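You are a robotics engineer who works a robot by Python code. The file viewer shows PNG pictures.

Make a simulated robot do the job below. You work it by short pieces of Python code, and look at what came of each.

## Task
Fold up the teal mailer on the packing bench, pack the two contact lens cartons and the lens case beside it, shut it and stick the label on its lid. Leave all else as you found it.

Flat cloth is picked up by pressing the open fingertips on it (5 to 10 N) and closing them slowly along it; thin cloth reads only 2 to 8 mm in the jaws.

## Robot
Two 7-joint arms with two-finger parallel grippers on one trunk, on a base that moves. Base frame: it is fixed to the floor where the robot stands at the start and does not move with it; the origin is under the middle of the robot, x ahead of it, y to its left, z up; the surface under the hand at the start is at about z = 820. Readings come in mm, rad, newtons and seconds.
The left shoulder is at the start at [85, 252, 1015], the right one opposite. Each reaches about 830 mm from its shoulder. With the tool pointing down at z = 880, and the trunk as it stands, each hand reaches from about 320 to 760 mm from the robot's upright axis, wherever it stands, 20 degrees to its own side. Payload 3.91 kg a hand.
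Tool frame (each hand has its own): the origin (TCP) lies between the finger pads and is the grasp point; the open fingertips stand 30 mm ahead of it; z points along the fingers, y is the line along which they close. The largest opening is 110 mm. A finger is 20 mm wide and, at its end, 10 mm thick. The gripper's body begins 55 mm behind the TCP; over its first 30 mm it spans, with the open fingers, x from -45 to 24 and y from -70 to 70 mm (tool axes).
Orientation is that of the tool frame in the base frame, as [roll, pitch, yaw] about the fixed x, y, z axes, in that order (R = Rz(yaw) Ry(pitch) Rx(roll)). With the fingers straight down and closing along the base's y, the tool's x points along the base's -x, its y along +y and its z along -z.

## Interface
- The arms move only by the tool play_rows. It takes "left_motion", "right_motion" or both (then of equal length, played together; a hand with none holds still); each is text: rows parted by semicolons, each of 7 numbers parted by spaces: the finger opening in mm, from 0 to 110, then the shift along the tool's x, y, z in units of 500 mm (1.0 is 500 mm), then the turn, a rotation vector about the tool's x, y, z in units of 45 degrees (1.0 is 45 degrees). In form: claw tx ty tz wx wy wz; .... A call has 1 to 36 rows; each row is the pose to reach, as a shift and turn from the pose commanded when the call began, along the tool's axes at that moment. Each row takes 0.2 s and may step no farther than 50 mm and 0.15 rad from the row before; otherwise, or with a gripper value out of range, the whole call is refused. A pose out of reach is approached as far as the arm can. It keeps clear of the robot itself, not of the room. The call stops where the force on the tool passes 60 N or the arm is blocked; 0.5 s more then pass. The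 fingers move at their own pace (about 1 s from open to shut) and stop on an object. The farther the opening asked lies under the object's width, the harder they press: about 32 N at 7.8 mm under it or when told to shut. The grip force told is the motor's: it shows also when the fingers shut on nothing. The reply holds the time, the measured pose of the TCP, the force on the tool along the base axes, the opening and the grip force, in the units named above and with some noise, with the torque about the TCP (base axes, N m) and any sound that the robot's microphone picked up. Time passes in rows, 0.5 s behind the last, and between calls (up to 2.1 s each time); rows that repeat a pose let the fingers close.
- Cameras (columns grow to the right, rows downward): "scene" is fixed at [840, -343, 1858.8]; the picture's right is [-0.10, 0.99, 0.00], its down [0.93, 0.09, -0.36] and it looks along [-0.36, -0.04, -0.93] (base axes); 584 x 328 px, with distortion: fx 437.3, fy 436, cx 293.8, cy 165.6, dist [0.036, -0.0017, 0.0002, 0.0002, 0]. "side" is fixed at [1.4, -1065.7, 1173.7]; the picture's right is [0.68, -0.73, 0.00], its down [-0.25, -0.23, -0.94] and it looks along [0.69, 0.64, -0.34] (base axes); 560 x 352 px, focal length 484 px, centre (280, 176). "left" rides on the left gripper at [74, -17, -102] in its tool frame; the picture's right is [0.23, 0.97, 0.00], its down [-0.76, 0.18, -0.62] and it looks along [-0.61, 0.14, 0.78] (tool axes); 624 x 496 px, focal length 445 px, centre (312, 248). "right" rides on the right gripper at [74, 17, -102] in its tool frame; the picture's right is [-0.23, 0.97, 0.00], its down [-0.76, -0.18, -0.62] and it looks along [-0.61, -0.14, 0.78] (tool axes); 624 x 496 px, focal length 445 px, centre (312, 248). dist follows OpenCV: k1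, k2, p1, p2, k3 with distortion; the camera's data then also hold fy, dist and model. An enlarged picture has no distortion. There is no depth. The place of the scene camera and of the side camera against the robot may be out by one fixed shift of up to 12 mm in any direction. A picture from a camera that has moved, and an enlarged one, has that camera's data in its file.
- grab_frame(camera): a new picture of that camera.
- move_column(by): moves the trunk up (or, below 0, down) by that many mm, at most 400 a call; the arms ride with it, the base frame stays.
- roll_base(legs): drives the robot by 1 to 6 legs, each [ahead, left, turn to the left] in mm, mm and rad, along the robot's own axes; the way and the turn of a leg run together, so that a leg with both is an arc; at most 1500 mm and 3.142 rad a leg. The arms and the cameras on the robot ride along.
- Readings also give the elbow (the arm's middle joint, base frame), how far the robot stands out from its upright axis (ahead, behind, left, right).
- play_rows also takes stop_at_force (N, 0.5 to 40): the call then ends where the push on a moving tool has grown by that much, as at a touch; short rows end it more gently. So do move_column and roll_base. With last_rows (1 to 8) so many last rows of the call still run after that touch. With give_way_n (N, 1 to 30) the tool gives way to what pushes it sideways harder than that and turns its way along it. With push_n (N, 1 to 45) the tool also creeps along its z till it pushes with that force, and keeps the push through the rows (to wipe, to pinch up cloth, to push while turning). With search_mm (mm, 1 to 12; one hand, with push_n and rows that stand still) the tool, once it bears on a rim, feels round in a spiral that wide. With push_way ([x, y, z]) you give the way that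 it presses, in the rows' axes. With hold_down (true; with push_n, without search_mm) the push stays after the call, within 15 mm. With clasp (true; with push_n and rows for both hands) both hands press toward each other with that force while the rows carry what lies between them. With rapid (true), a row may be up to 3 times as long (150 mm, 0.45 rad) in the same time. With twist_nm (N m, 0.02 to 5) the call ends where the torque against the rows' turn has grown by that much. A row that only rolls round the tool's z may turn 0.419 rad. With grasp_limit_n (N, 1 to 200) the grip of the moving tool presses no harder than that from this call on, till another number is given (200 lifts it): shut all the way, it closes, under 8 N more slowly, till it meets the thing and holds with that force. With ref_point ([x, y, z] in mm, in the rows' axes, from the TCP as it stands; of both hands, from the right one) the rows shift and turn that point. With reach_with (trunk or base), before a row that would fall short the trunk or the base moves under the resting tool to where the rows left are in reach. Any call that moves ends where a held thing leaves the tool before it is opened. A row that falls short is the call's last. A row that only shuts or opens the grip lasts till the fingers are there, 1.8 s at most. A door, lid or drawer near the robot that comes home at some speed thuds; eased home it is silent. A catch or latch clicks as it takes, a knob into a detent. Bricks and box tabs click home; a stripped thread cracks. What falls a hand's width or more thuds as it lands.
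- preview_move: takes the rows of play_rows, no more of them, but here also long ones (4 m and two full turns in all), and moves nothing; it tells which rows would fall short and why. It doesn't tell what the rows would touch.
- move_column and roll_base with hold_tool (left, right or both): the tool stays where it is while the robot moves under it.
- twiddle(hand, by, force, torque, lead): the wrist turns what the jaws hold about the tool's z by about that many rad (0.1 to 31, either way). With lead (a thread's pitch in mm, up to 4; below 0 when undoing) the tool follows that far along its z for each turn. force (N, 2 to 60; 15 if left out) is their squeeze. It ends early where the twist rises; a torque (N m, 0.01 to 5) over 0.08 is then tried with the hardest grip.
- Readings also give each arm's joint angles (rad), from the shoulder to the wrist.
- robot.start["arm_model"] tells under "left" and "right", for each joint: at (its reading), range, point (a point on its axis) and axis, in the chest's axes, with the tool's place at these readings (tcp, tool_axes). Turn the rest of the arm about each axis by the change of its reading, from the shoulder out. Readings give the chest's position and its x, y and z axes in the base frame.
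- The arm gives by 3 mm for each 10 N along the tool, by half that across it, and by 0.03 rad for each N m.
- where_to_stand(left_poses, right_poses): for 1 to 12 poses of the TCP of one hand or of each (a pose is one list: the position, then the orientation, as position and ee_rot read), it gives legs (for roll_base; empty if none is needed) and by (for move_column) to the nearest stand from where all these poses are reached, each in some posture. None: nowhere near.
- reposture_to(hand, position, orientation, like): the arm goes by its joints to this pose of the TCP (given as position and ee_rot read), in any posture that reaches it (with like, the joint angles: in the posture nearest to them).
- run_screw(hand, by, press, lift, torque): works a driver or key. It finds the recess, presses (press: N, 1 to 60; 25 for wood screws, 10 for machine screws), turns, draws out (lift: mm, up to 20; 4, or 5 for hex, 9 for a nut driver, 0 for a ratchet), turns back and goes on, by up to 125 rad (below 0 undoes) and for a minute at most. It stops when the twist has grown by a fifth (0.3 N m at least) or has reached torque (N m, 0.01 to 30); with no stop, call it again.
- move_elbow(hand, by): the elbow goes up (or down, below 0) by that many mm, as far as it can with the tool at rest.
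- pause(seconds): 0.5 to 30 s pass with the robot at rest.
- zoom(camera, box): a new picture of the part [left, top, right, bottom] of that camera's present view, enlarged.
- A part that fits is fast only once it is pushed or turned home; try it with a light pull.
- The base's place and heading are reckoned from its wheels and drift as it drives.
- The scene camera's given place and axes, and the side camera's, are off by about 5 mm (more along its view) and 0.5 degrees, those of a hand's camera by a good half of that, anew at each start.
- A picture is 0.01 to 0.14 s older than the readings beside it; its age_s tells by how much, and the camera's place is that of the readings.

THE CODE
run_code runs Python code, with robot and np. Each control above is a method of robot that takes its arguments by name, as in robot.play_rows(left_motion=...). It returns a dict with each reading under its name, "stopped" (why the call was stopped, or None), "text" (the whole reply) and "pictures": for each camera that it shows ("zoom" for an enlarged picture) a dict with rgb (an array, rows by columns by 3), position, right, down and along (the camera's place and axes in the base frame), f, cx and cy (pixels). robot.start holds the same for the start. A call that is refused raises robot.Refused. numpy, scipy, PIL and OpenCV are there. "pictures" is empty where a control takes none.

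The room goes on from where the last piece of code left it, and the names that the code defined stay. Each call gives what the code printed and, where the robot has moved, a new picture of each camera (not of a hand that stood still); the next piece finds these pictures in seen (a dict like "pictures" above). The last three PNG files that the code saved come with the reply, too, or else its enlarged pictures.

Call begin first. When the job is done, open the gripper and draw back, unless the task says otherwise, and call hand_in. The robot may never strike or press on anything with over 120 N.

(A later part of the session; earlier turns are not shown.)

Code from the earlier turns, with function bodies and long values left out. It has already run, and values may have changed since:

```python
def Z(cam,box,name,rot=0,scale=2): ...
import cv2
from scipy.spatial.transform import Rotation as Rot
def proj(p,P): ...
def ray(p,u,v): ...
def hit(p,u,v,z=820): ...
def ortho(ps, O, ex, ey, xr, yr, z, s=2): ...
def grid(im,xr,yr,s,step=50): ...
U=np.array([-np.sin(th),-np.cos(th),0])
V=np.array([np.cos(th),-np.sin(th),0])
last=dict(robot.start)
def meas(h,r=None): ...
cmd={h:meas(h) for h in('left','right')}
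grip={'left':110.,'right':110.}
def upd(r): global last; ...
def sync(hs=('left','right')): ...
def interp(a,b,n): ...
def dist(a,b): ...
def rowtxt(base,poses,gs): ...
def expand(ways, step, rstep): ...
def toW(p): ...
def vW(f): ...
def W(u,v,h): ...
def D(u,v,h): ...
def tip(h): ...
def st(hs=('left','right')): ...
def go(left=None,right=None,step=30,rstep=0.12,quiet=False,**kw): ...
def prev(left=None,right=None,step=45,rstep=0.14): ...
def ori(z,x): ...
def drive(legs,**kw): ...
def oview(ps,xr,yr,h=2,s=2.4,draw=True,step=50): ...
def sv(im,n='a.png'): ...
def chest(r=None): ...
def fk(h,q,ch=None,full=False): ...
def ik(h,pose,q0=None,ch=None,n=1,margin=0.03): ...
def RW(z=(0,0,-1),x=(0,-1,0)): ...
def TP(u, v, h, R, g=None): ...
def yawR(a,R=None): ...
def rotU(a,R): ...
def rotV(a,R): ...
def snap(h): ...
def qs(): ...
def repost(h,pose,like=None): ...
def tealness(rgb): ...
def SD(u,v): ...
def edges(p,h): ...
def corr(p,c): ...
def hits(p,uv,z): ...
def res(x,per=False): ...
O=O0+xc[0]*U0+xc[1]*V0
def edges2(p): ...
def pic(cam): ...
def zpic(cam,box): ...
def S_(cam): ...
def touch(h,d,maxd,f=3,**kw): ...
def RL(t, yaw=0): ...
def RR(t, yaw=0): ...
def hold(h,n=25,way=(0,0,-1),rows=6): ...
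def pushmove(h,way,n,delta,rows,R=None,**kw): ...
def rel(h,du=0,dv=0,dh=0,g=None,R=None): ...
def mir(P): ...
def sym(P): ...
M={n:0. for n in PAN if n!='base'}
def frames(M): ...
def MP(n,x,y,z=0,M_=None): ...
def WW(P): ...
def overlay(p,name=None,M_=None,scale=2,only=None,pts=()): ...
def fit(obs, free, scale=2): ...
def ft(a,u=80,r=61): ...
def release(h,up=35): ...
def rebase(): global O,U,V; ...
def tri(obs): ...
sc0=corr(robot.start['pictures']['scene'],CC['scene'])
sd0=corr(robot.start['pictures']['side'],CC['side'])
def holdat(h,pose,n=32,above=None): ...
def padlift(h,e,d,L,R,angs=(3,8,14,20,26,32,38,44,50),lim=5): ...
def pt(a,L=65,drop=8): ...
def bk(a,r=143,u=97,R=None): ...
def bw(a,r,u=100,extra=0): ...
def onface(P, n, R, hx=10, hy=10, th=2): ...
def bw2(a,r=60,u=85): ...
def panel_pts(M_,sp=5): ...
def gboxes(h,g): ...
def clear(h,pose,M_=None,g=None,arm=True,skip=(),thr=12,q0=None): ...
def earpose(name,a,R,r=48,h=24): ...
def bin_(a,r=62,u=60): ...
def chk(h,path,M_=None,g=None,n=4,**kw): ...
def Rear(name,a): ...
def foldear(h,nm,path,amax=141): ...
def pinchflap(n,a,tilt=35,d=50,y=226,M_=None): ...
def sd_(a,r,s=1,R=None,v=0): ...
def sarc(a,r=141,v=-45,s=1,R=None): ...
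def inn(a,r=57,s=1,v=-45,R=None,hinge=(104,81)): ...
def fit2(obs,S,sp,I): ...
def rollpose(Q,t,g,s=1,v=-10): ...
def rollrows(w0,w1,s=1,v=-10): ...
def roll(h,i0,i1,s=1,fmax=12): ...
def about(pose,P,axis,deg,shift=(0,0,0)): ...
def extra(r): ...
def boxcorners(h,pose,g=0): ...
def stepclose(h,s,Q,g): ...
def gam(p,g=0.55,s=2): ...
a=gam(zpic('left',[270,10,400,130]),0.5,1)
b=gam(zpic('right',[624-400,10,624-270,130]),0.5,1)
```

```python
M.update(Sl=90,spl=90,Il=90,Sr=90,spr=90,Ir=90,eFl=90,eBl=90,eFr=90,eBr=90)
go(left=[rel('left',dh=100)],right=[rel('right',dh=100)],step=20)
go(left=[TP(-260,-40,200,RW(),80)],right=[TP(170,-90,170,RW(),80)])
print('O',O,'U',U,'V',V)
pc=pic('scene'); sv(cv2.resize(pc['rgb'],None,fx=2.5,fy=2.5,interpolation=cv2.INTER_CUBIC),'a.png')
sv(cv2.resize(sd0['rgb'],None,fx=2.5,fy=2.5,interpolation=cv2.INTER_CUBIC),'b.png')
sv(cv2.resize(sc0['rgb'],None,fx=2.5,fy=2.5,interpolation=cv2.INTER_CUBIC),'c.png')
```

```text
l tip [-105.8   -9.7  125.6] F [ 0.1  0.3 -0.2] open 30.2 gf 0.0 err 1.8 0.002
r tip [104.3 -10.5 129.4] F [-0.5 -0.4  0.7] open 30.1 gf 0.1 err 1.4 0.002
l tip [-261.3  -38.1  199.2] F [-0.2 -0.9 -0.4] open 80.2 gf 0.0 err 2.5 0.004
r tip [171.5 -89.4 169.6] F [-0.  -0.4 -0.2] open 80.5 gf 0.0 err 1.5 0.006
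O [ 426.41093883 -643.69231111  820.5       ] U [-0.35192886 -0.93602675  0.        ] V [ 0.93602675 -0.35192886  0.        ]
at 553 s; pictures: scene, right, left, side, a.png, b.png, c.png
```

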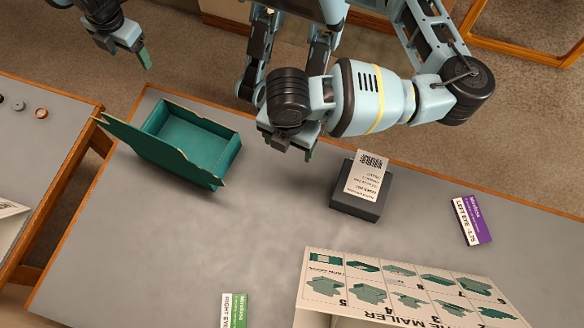

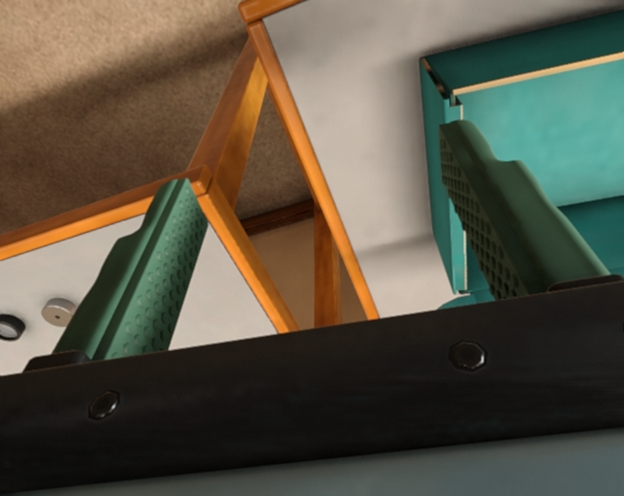

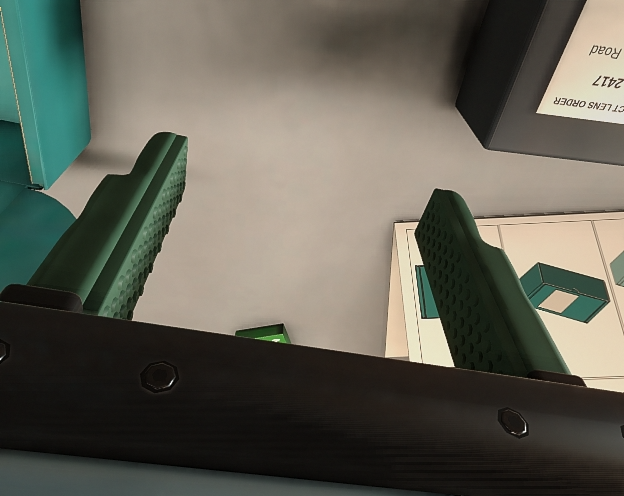

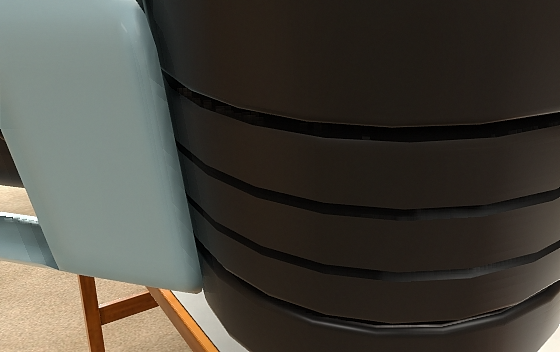

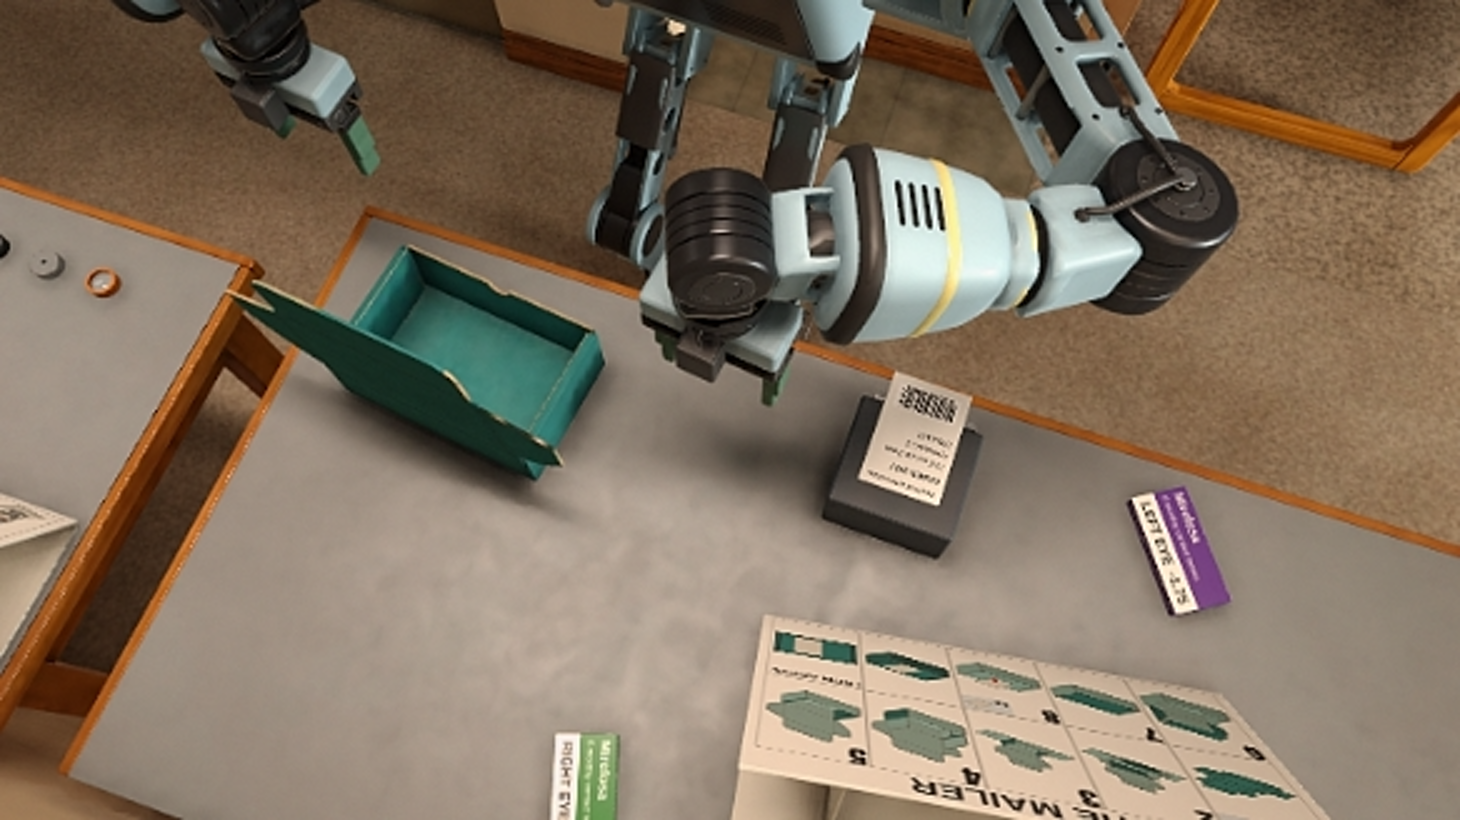

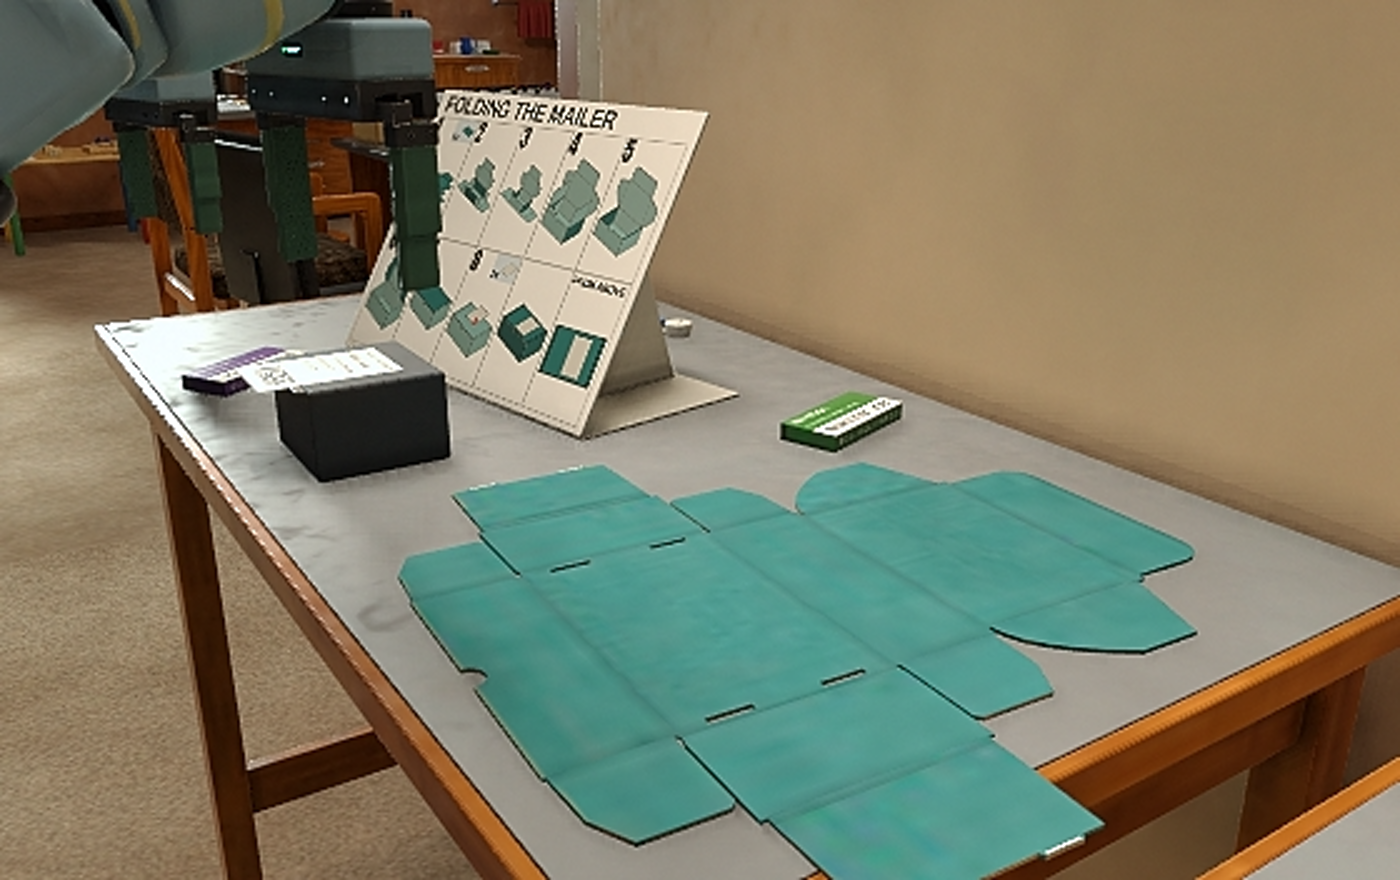

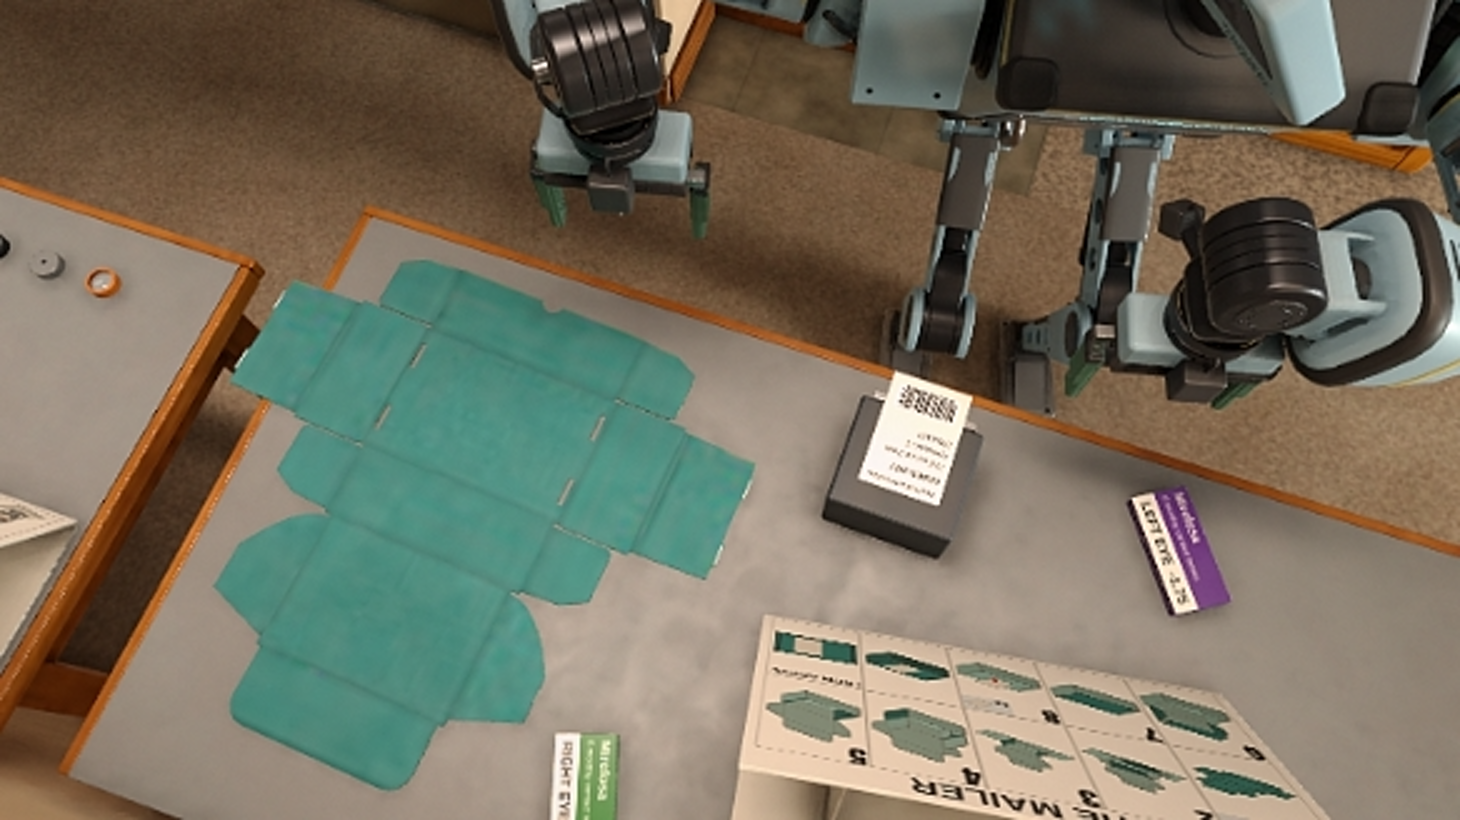

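```python
Z0=820.5
A=hit(pc,368/2.5,209/2.5,Z0); B=hit(pc,1455/2.5,544/2.5,Z0); C=hit(pc,62/2.5,772/2.5,Z0)
TU=(A-B)/np.linalg.norm(A-B); TV=np.cross([0,0,1.],TU); TO=A.copy()
def toT(p): d=np.array(p)-TO; return np.array([d@TU,d@TV,d[2]])
def T(u,v,h=0): return TO+u*TU+v*TV+np.array([0,0,h])
print('TO',TO,'TV',TV,'heading',np.arctan2(TV[1],TV[0]),'back right',toT(C).round())
print('front left corner',toT(hit(sd0,97/2.5,326/2.5,Z0)).round(),'left edge',toT(hit(sd0,350/2.5,298/2.5,Z0)).round())
for n,(x,y,z) in dict(case=(678,335,0),cardBR=(582,437,0),cardBL=(346,345,0),foot=(738,396,0),strut=(675,376,0),green1=(781,438,0),green2=(836,449,0),green3=(902,417,0),back1=(660,303,0),back2=(1399,568,0)).items():
    print(n,toT(hit(sd0,x/2.5,y/2.5,Z0+z)).round())
r=tri([(sd0,708/2.5,112/2.5),(sc0,738/2.5,768/2.5)]); print('cardTR',toT(r[0] if isinstance(r,tuple) else r).round())
for n,(x,y,z) in dict(cardBR=(765,616,0),cardBL=(1222,694,0),p1=(1134,491,16),p2=(1184,487,16),p3=(1229,603,16),p4=(1178,614,16),g1=(556,733,16),g2=(618,735,16),d1=(822,519,0),d2=(937,558,0)).items():
    print(n,toT(hit(pc,x/2.5,y/2.5,Z0+z)).round())
print('box',toT(O).round(),'robot',toT([-34.8,-448.5,Z0]).round(),'start',toT([0,0,Z0]).round())
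print({k:v for k,v in robot.start.items() if k not in('pictures','arm_model','text')})
```

```text
TO [ 241.42372269 -799.64524077  820.5       ] TV [ 0.97363115 -0.228128    0.        ] heading -0.23015454449366962 back right [ -2. 615.   0.]
front left corner [-1222.     3.     0.] left edge [-1202.   298.     0.]
case [-810.  549.    0.]
cardBR [-560.  290.    0.]
cardBL [-976.  219.    0.]
foot [-582.  471.    0.]
strut [-673.  457.    0.]
green1 [-463.  432.    0.]
green2 [-415.  454.    0.]
green3 [-448.  559.    0.]
back1 [-958.  616.    0.]
back2 [-28. 617.   0.]
cardTR [-575.  433.  266.]
cardBR [-550.  282.    0.]
cardBL [-967.  213.    0.]
p1 [-849.   53.   16.]
p2 [-894.   34.   16.]
p3 [-953.  133.   16.]
p4 [-911.  158.   16.]
g1 [-407.  445.   16.]
g2 [-460.  429.   16.]
d1 [-573.  174.    0.]
d2 [-689.  175.    0.]
box [-194.  145.    0.] robot [-279. -349.    0.] start [-723. -417.    0.]
{'stopped': None, 'time': 0.0, 'left_position': [457.7, -33.0, 1025.6], 'left_ee_rot': [3.141, 0.001, -3.141], 'left_force': [-0.2, 0.1, -0.4], 'left_ft_torque': [0.0, 0.01, -0.05], 'left_opening': 110.3, 'left_finger_force': 0.0, 'left_joint angles': [2.379, 0.063, -1.199, 1.494, -1.388, 1.963, -1.635], 'left_elbow': [412.3, 243.6, 1091.1], 'right_position': [356.4, -481.5, 1060.2], 'right_ee_rot': [3.141, -0.002, 3.14], 'right_force': [0.5, -0.1, -0.4], 'right_ft_torque': [0.01, -0.04, -0.02], 'right_opening': 109.8, 'right_finger_force': 0.0, 'right_joint angles': [0.782, 1.824, 0.38, 1.88, 2.014, -1.997, 0.435], 'right_elbow': [93.0, -566.8, 1112.7], 'trunk travel left (down, up)': [-275.0, 239.0], 'robot x, y, heading': [2.9, 1.2, 0.001], 'stands out': [509.0, 319.0, 319.0, 643.0], 'chest position': [68.2, -0.0, 1026.9], 'chest axes': [[0.82, 0.0, -0.5723], [0.0,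 1.0, 0.0], [0.5723, 0.0, 0.82]]}
at 553 s; pictures: none, as the robot has not moved
```

```python
for h in ('left','right'):
    _,_,pts,_=fk(h,last[h+'_joint angles'],full=True); print(h,[toT(x).round(0) for x in pts])
    print(np.linalg.norm(pts[3]-pts[1]),np.linalg.norm(pts[5]-pts[3]))
tg=TP(175,-110,190,RR(65),0)
prev(right=[tg]); chk('right',[tg])
go(right=[tg])
pr=pic('right'); sv(gam(pr,0.8,2),'a.png')
p2=zpic('scene',[200,0,370,130]); sv(gam(p2,0.8,2),'b.png')
```

```text
left [array([-456., -272.,  330.]), array([-526., -268.,  330.]), array([-592., -193.,  335.]), array([-725.,   -0.,  354.]), array([-647.,   63.,  377.]), array([-458.,  140.,  418.]), array([-458.,  140.,  363.])]
334.17377790629786 308.6015725761146
right [array([ -93., -295.,  330.]), array([ -23., -299.,  330.]), array([  61., -245.,  327.]), array([239., -92., 325.]), array([158., -33., 348.]), array([-36.,  32., 390.]), array([-36.,  32., 335.])]
334.1492440565938 308.6100259500476
14 rows: every row is in reach
r tip [ 175.3 -110.   189.5] F [-1.  -0.6  0.7] open 0.0 gf 24.8 err 0.6 0.006
at 557 s; pictures: scene, right, side, a.png, b.png
```

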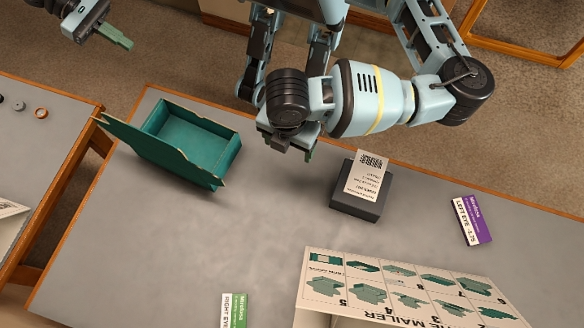

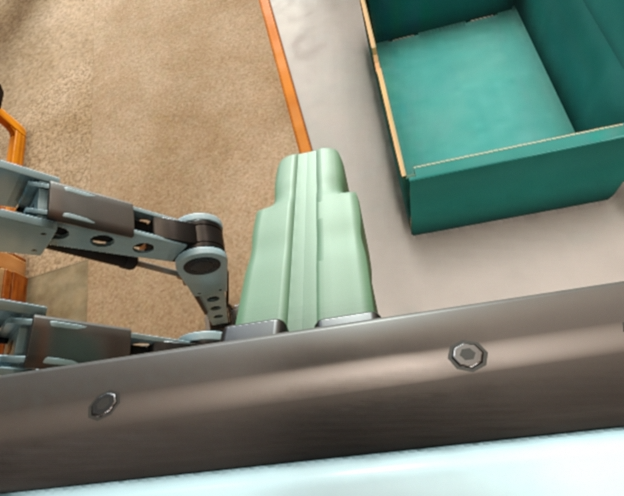

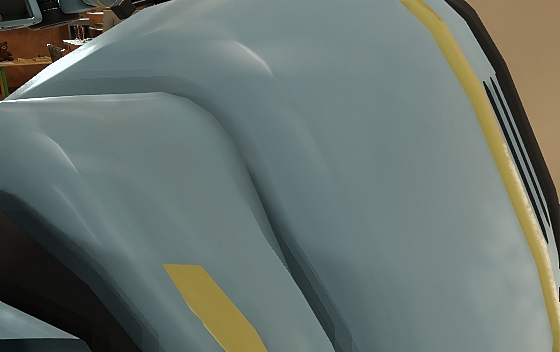

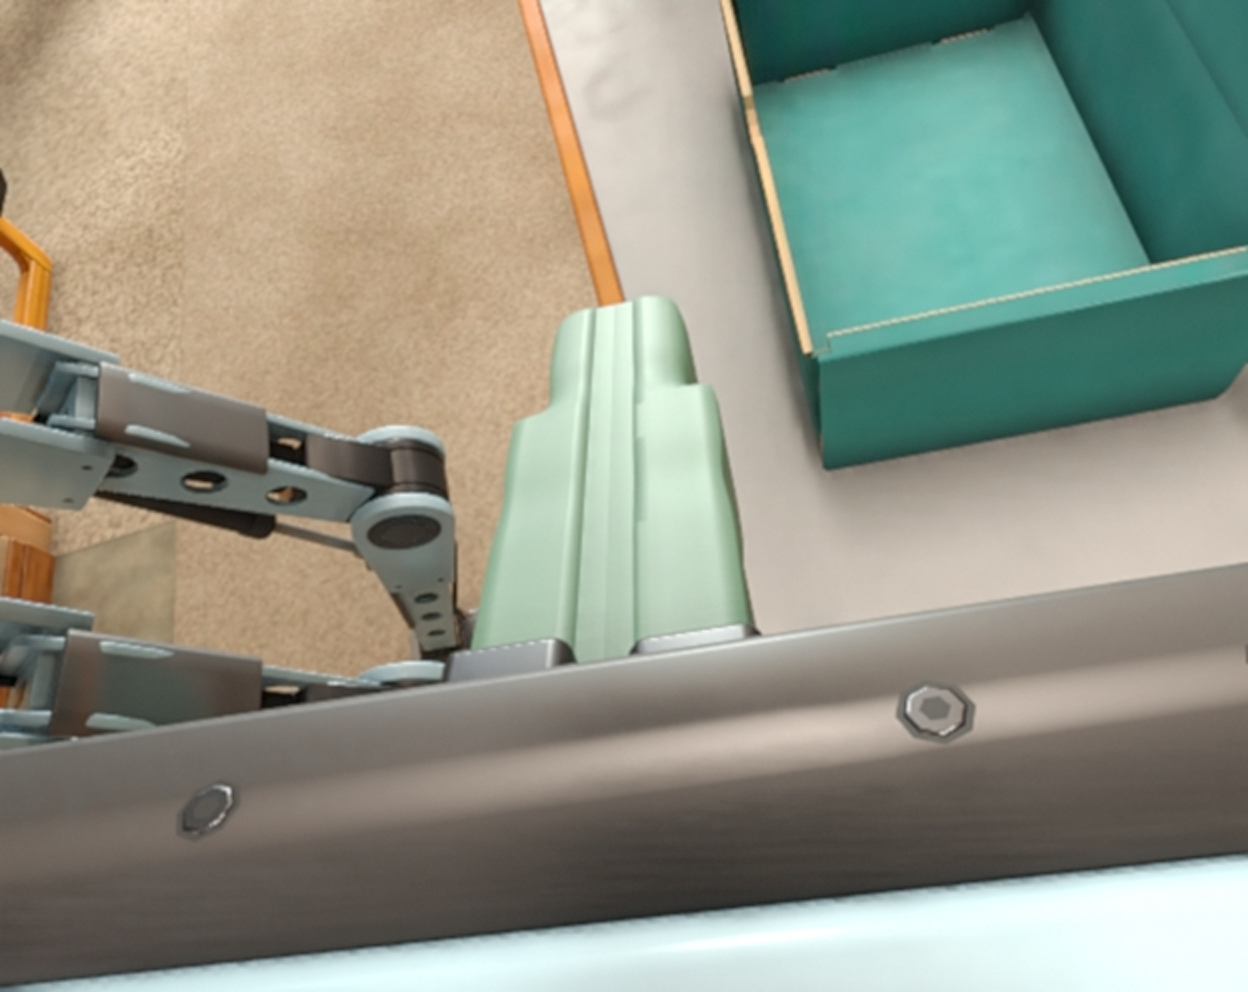

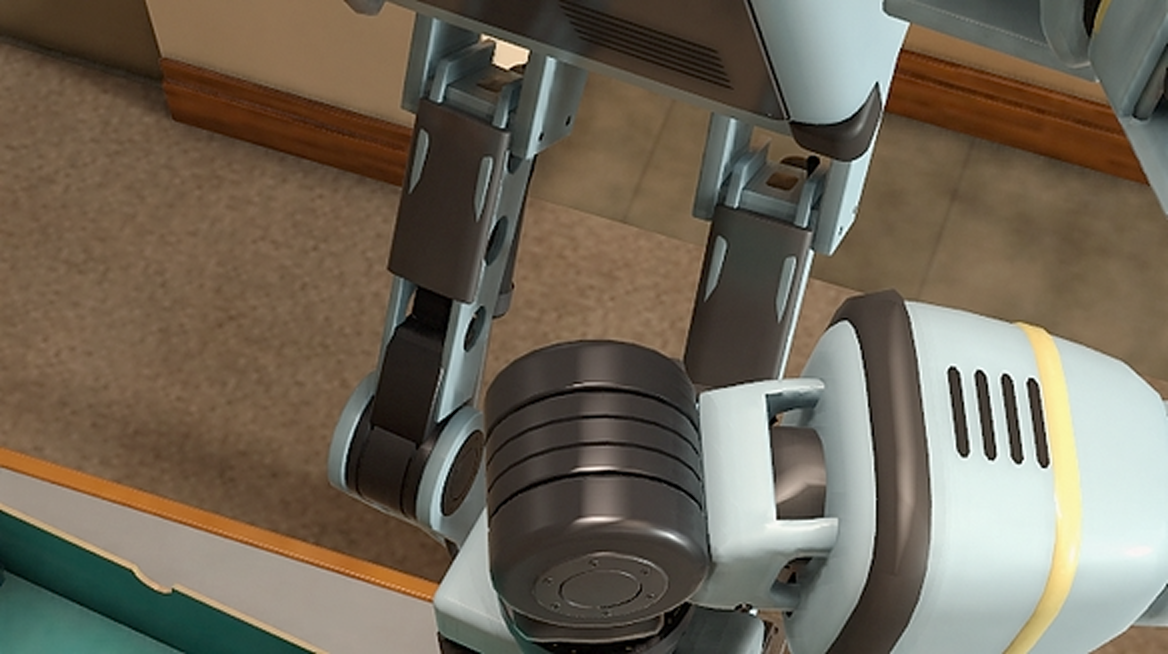

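```python
def tr(*obs,s=2):
    r=tri([(p,u/s,v/s) for p,u,v in obs]); return r[0] if isinstance(r,tuple) else r
def base_now(): b=last['robot x, y, heading']; return np.array([b[0],b[1],Z0]),b[2]
def toR(p):
    b,hd=base_now(); d=np.array(p)-b; return np.array([d[0]*np.cos(hd)+d[1]*np.sin(hd),-d[0]*np.sin(hd)+d[1]*np.cos(hd),d[2]])
print('thigh L top',toR(tr((pr,97,437),(p2,717,207))).round(),toR(tr((pr,102,365),(p2,810,228))).round())
print('thigh R top',toR(tr((pr,68,630),(p2,505,125))).round(),'low',toR(tr((pr,262,660),(p2,472,302))).round())
print('knee R',toR(tr((pr,405,665),(p2,465,415))).round())
print(last['stands out'], toT(base_now()[0]).round(), np.degrees(base_now()[1]))
def RT(yaw=0,tilt=0):
    # tool down, camera toward the robot when facing +TV; yaw (deg, ccw) about up; tilt: fingers lean toward the facing direction
    f=np.cos(np.radians(yaw))*TV-np.sin(np.radians(yaw))*TU; up=np.array([0,0,1.]); t=np.radians(tilt)
    z=-up*np.cos(t)+f*np.sin(t); x=-f*np.cos(t)-up*np.sin(t); return np.column_stack([x,np.cross(z,x),z])
def TT(u,v,h,R,g=None):
    p=T(u,v,h)-30*R[:,2]; return (p,R) if g is None else (p,R,g)
def pl6(p): return [float(a) for a in p[0]]+[float(a) for a in Rot.from_matrix(p[1]).as_euler('xyz')]
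for t in (0,20,30):
    r=robot.where_to_stand(left_poses=[pl6(TT(-449,490,5,RT(17,t))),pl6(TT(-449,490,90,RT(17,t)))]); print(t,r['text'])
```

```text
thigh L top [ -34.   71. -141.] [ -38.  133. -138.]
thigh R top [ -32.  -76. -132.] low [  32.  -80. -242.]
knee R [  88.  -74. -321.]
[522.0, 286.0, 537.0, 652.0] [-279. -349.    0.] -16.55848027928079
0 legs: [[225.0, 75.0, 0.0], [0.0, 0.0, -0.262]]
by: 0.0
20 legs: [[225.0, 75.0, 0.0]]
by: 0.0
30 legs: [[150.0, 0.0, 0.0]]
by: -100.0
at 557 s; pictures: scene, side
```

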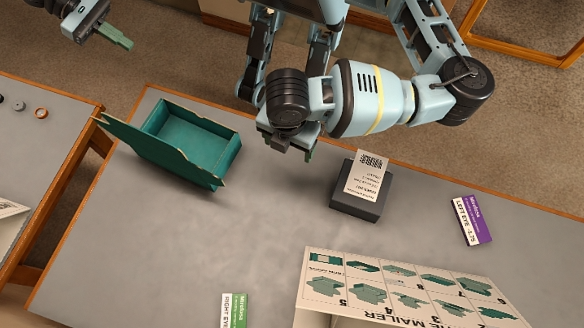

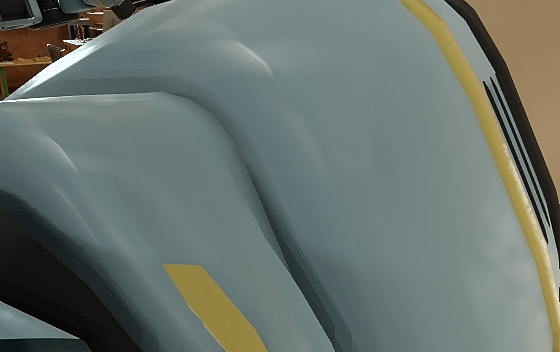

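```python
def quad(a,b,c,d,n=24):
    a,b,c,d=map(np.array,(a,b,c,d)); s=np.linspace(0,1,n)[:,None,None]; t=np.linspace(0,1,n)[None,:,None]
    return ((a*(1-s)+b*s)*(1-t)+(d*(1-s)+c*s)*t).reshape(-1,3)
OB={'card':quad((-555,286,0),(-970,216,0),(-990,363,266),(-575,433,266),40),
    'foot':quad((-555,286,2),(-970,216,2),(-997,401,2),(-582,471,2)),
    'strut':np.vstack([quad((-648,280,0),(-673,457,0),(-663,370,180),(-663,370,180)),quad((-880,240,0),(-905,417,0),(-895,330,180),(-895,330,180))]),
    'disp':np.vstack([quad((-573,174,z),(-689,175,z),(-689,60,z),(-573,60,z),12) for z in (0,30,60)]+[quad((-595,150,60),(-670,150,60),(-670,20,60),(-595,20,60),12)]),
    'wall':quad((300,622,0),(-1600,622,0),(-1600,622,600),(300,622,600),80)}
def TTs(P): return TO+P[:,0:1]*TU+P[:,1:2]*TV+P[:,2:3]*np.array([0,0,1.])
def segd(P,a,b):
    t=np.clip((P-a)@(b-a)/((b-a)@(b-a)),0,1); return np.linalg.norm(P-(a+t[:,None]*(b-a)),axis=1),t
def oclear(h,pose,g=None,q=None,thr=40,ch=None,box=True,q0=None):
    g=pose[2] if len(pose)>2 else (grip[h] if g is None else g); out=[]
    if q is None:
        s=ik(h,pose[:2],q0=q0,ch=ch)
        if not s: return [(-99,'noIK')]
        q=s[0][0]
    _,_,pts,_=fk(h,q,ch,True)
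    S={n:TTs(P) for n,P in OB.items()}
    if box: S['box']=WW(np.vstack(list(panel_pts(M).values())))
    for n,Pw in S.items():
        L=(Pw-pose[0])@pose[1]; best=(1e9,)
        for bn,b in gboxes(h,g).items():
            b=np.array(b,float); qq=np.abs(L-b.mean(1))-(b[:,1]-b[:,0])/2
            d=(np.linalg.norm(np.maximum(qq,0),axis=1)+np.minimum(qq.max(1),0)).min(); best=min(best,(round(float(d)),bn,n))
        if best[0]<thr: out.append(best)
        d,t=segd(Pw,pts[5],pts[3]); d=(d-np.where(t<0.15,55,66)).min()
        if d<thr: out.append((round(float(d)),'fore',n))
        d,t=segd(Pw,pts[3],pts[1]); d=(d-70).min()
        if d<thr: out.append((round(float(d)),'upper',n))
    return sorted(out)
def RP(a,l,h,R,g=None):
    b,hd=base_now(); p=b+np.array([a*np.cos(hd)-l*np.sin(hd),a*np.sin(hd)+l*np.cos(hd),h])-30*R[:,2]
    return (p,R) if g is None else (p,R,g)
def goto(u,v,yaw=0,**kw):
    # straight leg to bench-frame place, then turn
    b,hd=base_now(); d=T(u,v)-b; want=np.arctan2(TV[1],TV[0])+np.radians(yaw)
    legs=[[float(d[0]*np.cos(hd)+d[1]*np.sin(hd)),float(-d[0]*np.sin(hd)+d[1]*np.cos(hd)),0.]] if np.hypot(d[0],d[1])>3 else []
    if abs(want-hd)>0.01: legs.append([0.,0.,float(want-hd)])
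    r=upd(robot.roll_base(legs=legs,**kw)); sync(); b,hd=base_now()
    print(r['stopped'],extra(r),'base T',toT(b).round(0),'yaw',round(np.degrees(hd-np.arctan2(TV[1],TV[0])),1),'t',r['time']); return r
def stT(hs=('left','right')):
    for h in hs:
        p,R=meas(h); print(h[0],'tipT',toT(p+30*R[:,2]).round(1),'elbow',toT(last[h+'_elbow']).round(0),'F',np.round(last[h+'_force'],1),'open',last[h+'_opening'],'gf',last[h+'_finger_force'])
park_r=RP(270,-380,280,RT(-10,0),0)
prev(right=[park_r]); go(right=[park_r],left=[TT(-440,120,230,RT(0,0),80)]); stT()
goto(-270,-185,0); stT()
```

```text
14 rows: every row is in reach
l tip [-239.1  -54.2  229.5] F [ 0.7 -0.2 -0.2] open 80.2 gf 0.1 err 2.7 0.006
r tip [ 339.1 -203.2  280.3] F [-0.6 -0.6  0.4] open 0.0 gf 24.2 err 1.4 0.005
l tipT [-438.1  121.7  229.5] elbow [-713.    5.  381.] F [-0.4 -0.6 -0.2] open 80.2 gf 0.1
r tipT [ 116.  -100.7  280.3] elbow [ 309. -290.  351.] F [-0.3  0.8  0.4] open 0.0 gf 24.2
None [] base T [-270. -179.    0.] yaw -0.4 t 564.1
l tipT [-457.6  276.7  229.1] elbow [-724.  138.  380.] F [-0.5  0.4  0.2] open 80.2 gf 0.1
r tipT [108.6  86.3 279.6] elbow [314. -90. 351.] F [ 0.7 -0.5 -0.9] open 0.0 gf 25.1
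at 564 s; pictures: scene, right, left, side
```

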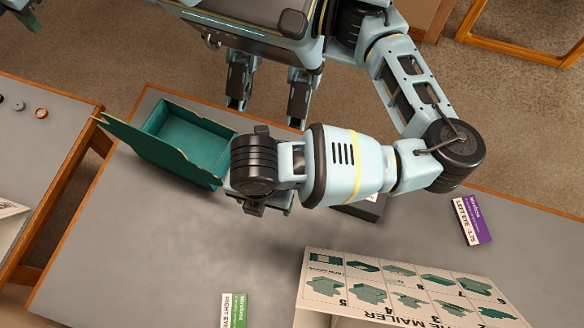

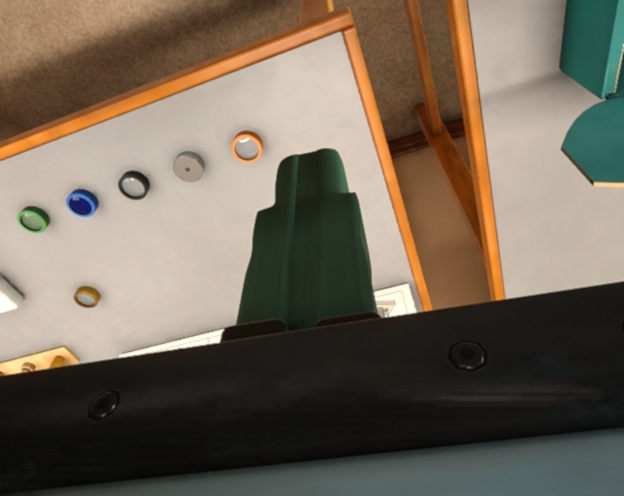

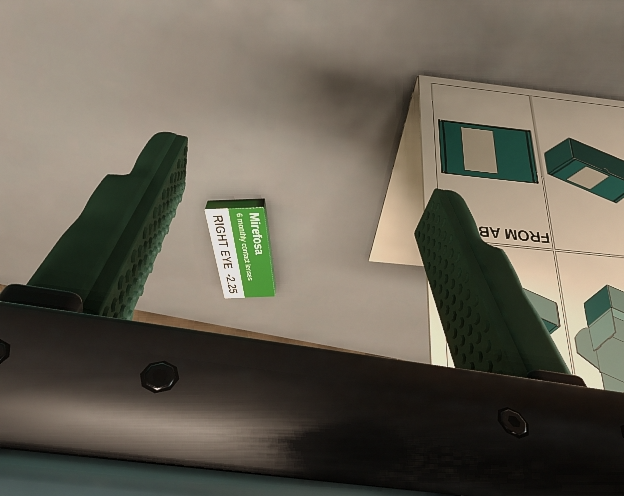

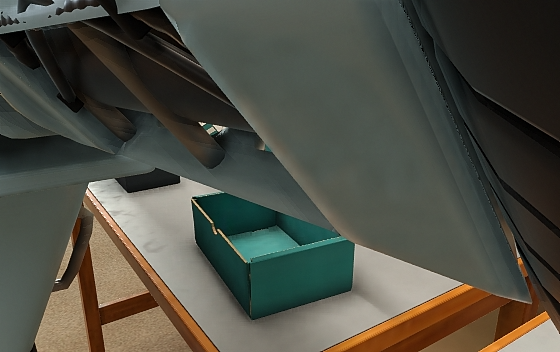

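```python
pl=pic('left'); pz=zpic('left',[170,180,330,307]); sv(gam(pz,1,2),'a.png')
for z in (12,16,20):
    print(z,[toT(hit(pl,u,v,Z0+z)).round(0)[:2] for u,v in [(205,209),(264,207),(273.5,296),(225,297)]])
print([toT(hit(pl,u,v,Z0)).round(0)[:2] for u,v in [(207,200),(265,199)]])
print('card',[toT(hit(pl,u,v,Z0)).round(0)[:2] for u,v in [(418,76),(370,261)]])
for t in (0,10,20):
    p=TT(-449,490,4,RT(17,t),80); print(t,oclear('left',p),oclear('left',TT(-449,490,100,RT(17,t),80)))
```

```text
12 [array([-408.,  451.]), array([-460.,  433.]), array([-496.,  544.]), array([-445.,  560.])]
16 [array([-408.,  448.]), array([-460.,  430.]), array([-495.,  540.]), array([-445.,  556.])]
20 [array([-408.,  445.]), array([-460.,  428.]), array([-494.,  536.]), array([-445.,  552.])]
[array([-407.,  448.]), array([-460.,  432.])]
card [array([-552.,  286.]), array([-585.,  477.])]
0 [(20, 'fore', 'card')] [(40, 'fore', 'card')]
10 [(22, 'fore', 'card')] []
20 [(32, 'fore', 'card')] []
at 564 s; pictures: a.png
```

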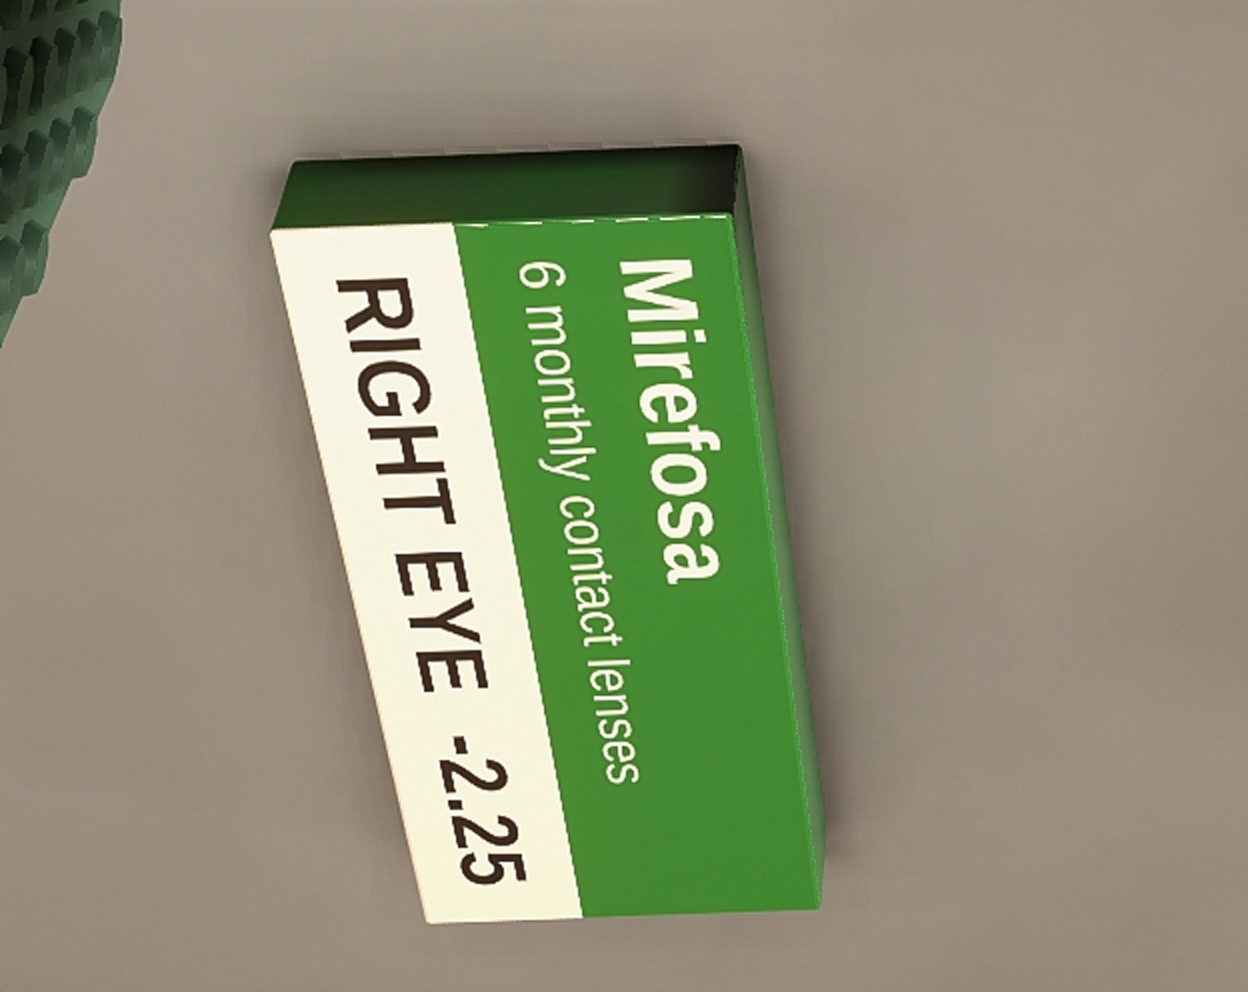

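```python
def now_clear(h,thr=60): print(h,'clear',oclear(h,meas(h),g=last[h+'_opening'],q=np.array(last[h+'_joint angles']),thr=thr))
Rg=RT(18.3,20); ax=np.array([-np.sin(np.radians(18.3)),np.cos(np.radians(18.3))]); cg=np.array([-452,494.])-ax*2
path=[TT(cg[0]+5,cg[1]-20,150,Rg,80),TT(cg[0],cg[1],70,Rg),TT(cg[0],cg[1],7,Rg)]
prev(left=path)
go(left=path[:1],quiet=True); stT(['left']); now_clear('left')
go(left=path[1:2],quiet=True); stT(['left']); now_clear('left')
pl=pic('left')
im=cv2.resize(pl['rgb'],None,fx=2,fy=2)
for u,v in [(-408,448),(-460,430),(-495,540),(-445,556)]:
    uv,z=proj(pl,T(u,v,15)); cv2.drawMarker(im,tuple(np.round(uv*2).astype(int).tolist()),(255,0,255),cv2.MARKER_CROSS,16,1)
sv(im,'a.png')
```

```text
9 rows: every row is in reach
l tipT [-446.1  470.4  152.7] elbow [-650.  188.  348.] F [ 0.3  1.3 -0.2] open 80.2 gf 0.0
left clear []
l tipT [-449.7  489.5   70.8] elbow [-637.  190.  310.] F [-0.1  0.1 -0.2] open 80.2 gf 0.0
left clear [(52, 'fore', 'card')]
at 567 s; pictures: scene, left, side, a.png
```

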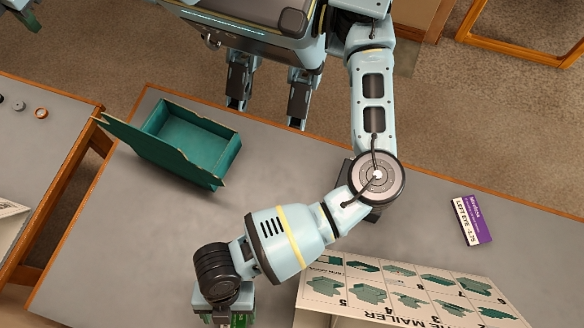

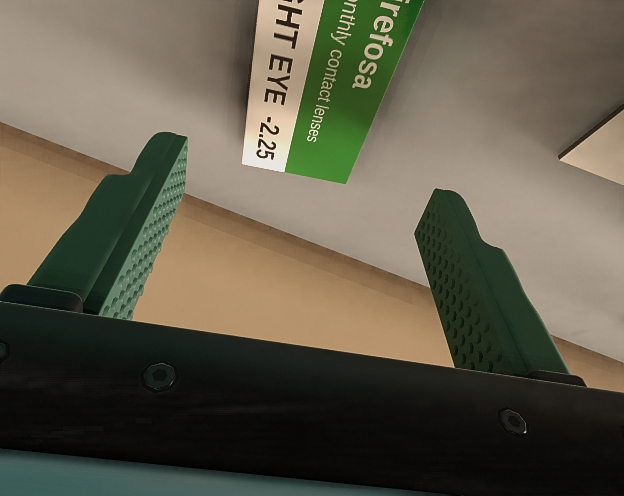

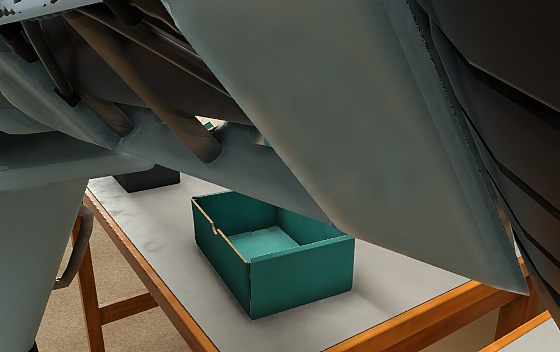

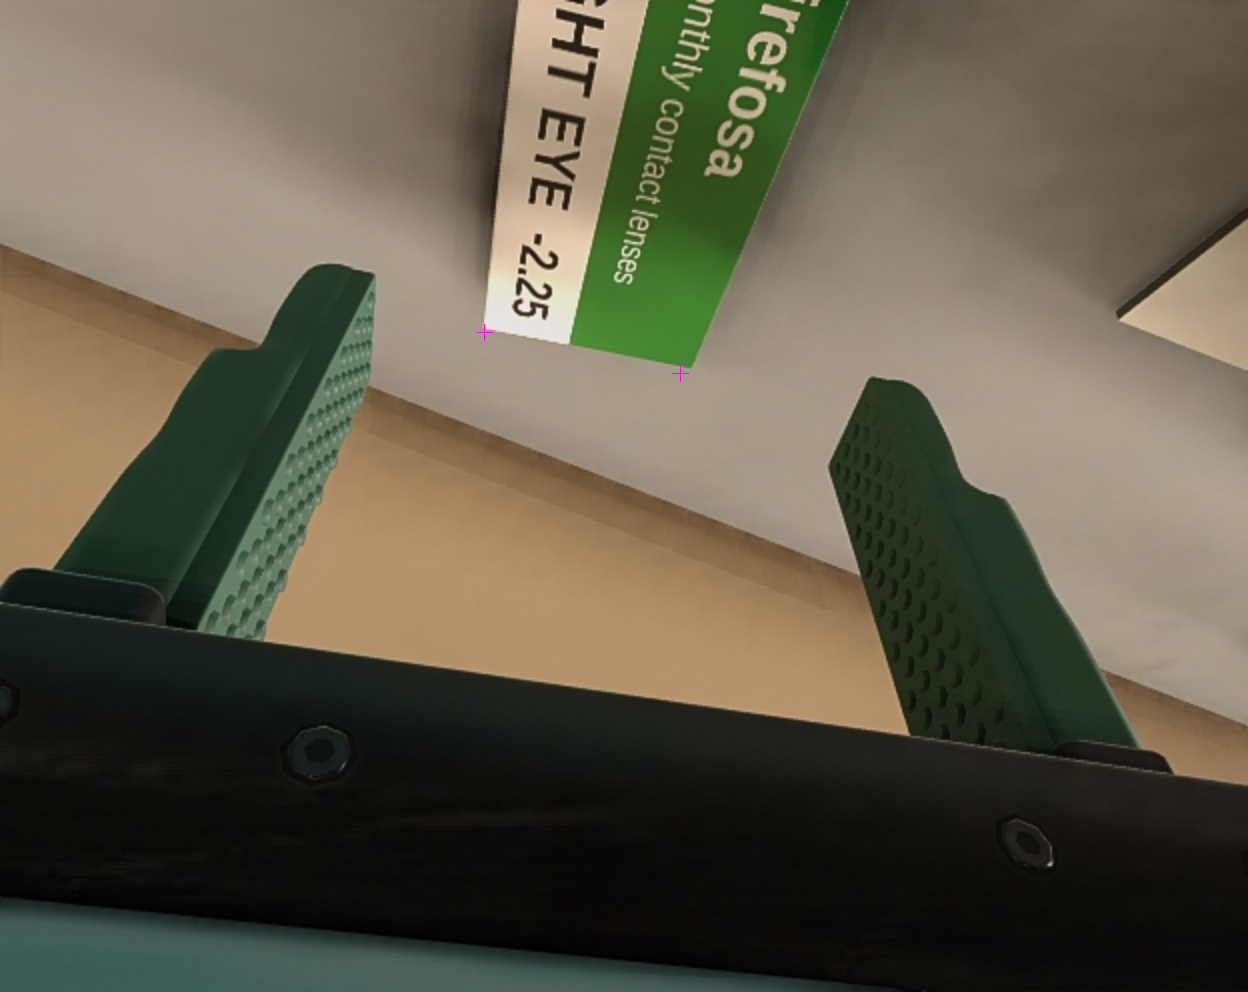

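```python
go(left=[TT(cg[0]-1,cg[1]+2,30,Rg)],step=12,quiet=True); now_clear('left')
r=go(left=[TT(cg[0]-1,cg[1]+2,6,Rg)],step=6,stop_at_force=5,quiet=True); stT(['left']); now_clear('left')
go(left=[rel('left',g=0)]*4,grasp_limit_n=12,quiet=True); stT(['left'])
hg=toT(meas('left')[0]+30*meas('left')[1][:,2])[2]
go(left=[rel('left',dh=25)],step=8,quiet=True)
go(left=[TT(-440,440,150,Rg)],step=20,quiet=True); stT(['left']); print(hg)
```

```text
left clear [(40, 'fore', 'card')]
l tipT [-452.8  492.5    6.7] elbow [-628.  193.  278.] F [-0.1 -0.3 -0.4] open 80.2 gf 0.0
left clear [(32, 'fore', 'card')]
l tipT [-453.1  492.5    6.9] elbow [-628.  193.  278.] F [-0.2 -0.4 -0.8] open 53.9 gf 9.4
l tipT [-439.2  439.8  150.6] elbow [-661.  184.  347.] F [-0.4  0.  -1. ] open 53.9 gf 9.8
6.898395905970119
at 576 s; pictures: scene, left, side
```

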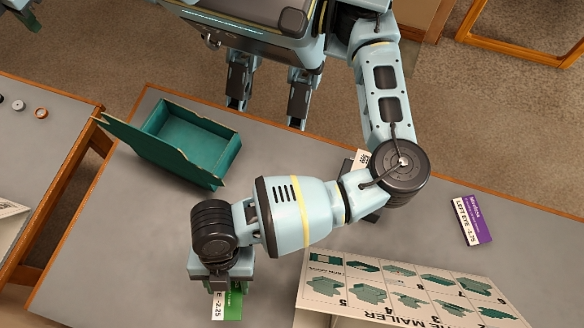

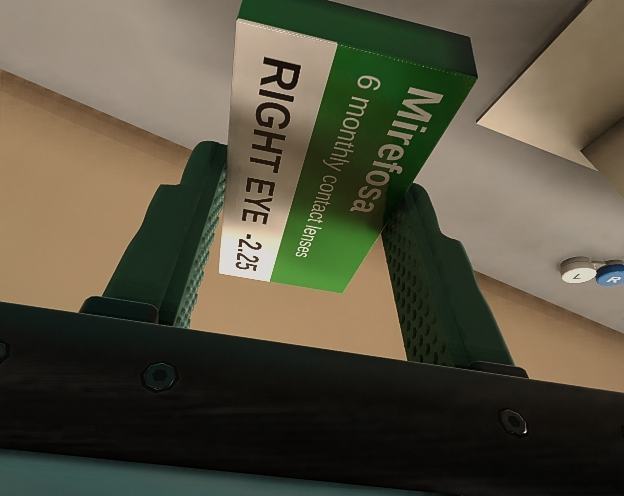

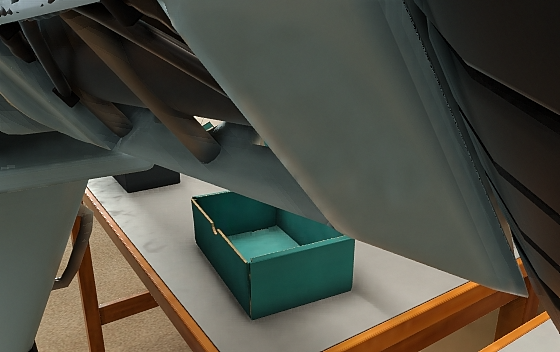

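```python
pl1=pic('left')
p=TT(-440,470,150,RT(55,20)); print(oclear('left',p)); go(left=[p],quiet=True); now_clear('left')
pl2=pic('left'); sv(gam(pl2,0.9,2),'a.png')
print(toT(hit(pl1,576,270,Z0+18)).round(),toT(hit(pl1,611,277,Z0+18)).round())
```

```text
[]
left clear []
[-790.  538.   18.] [-828.  527.   18.]
at 578 s; pictures: scene, left, side, a.png
```

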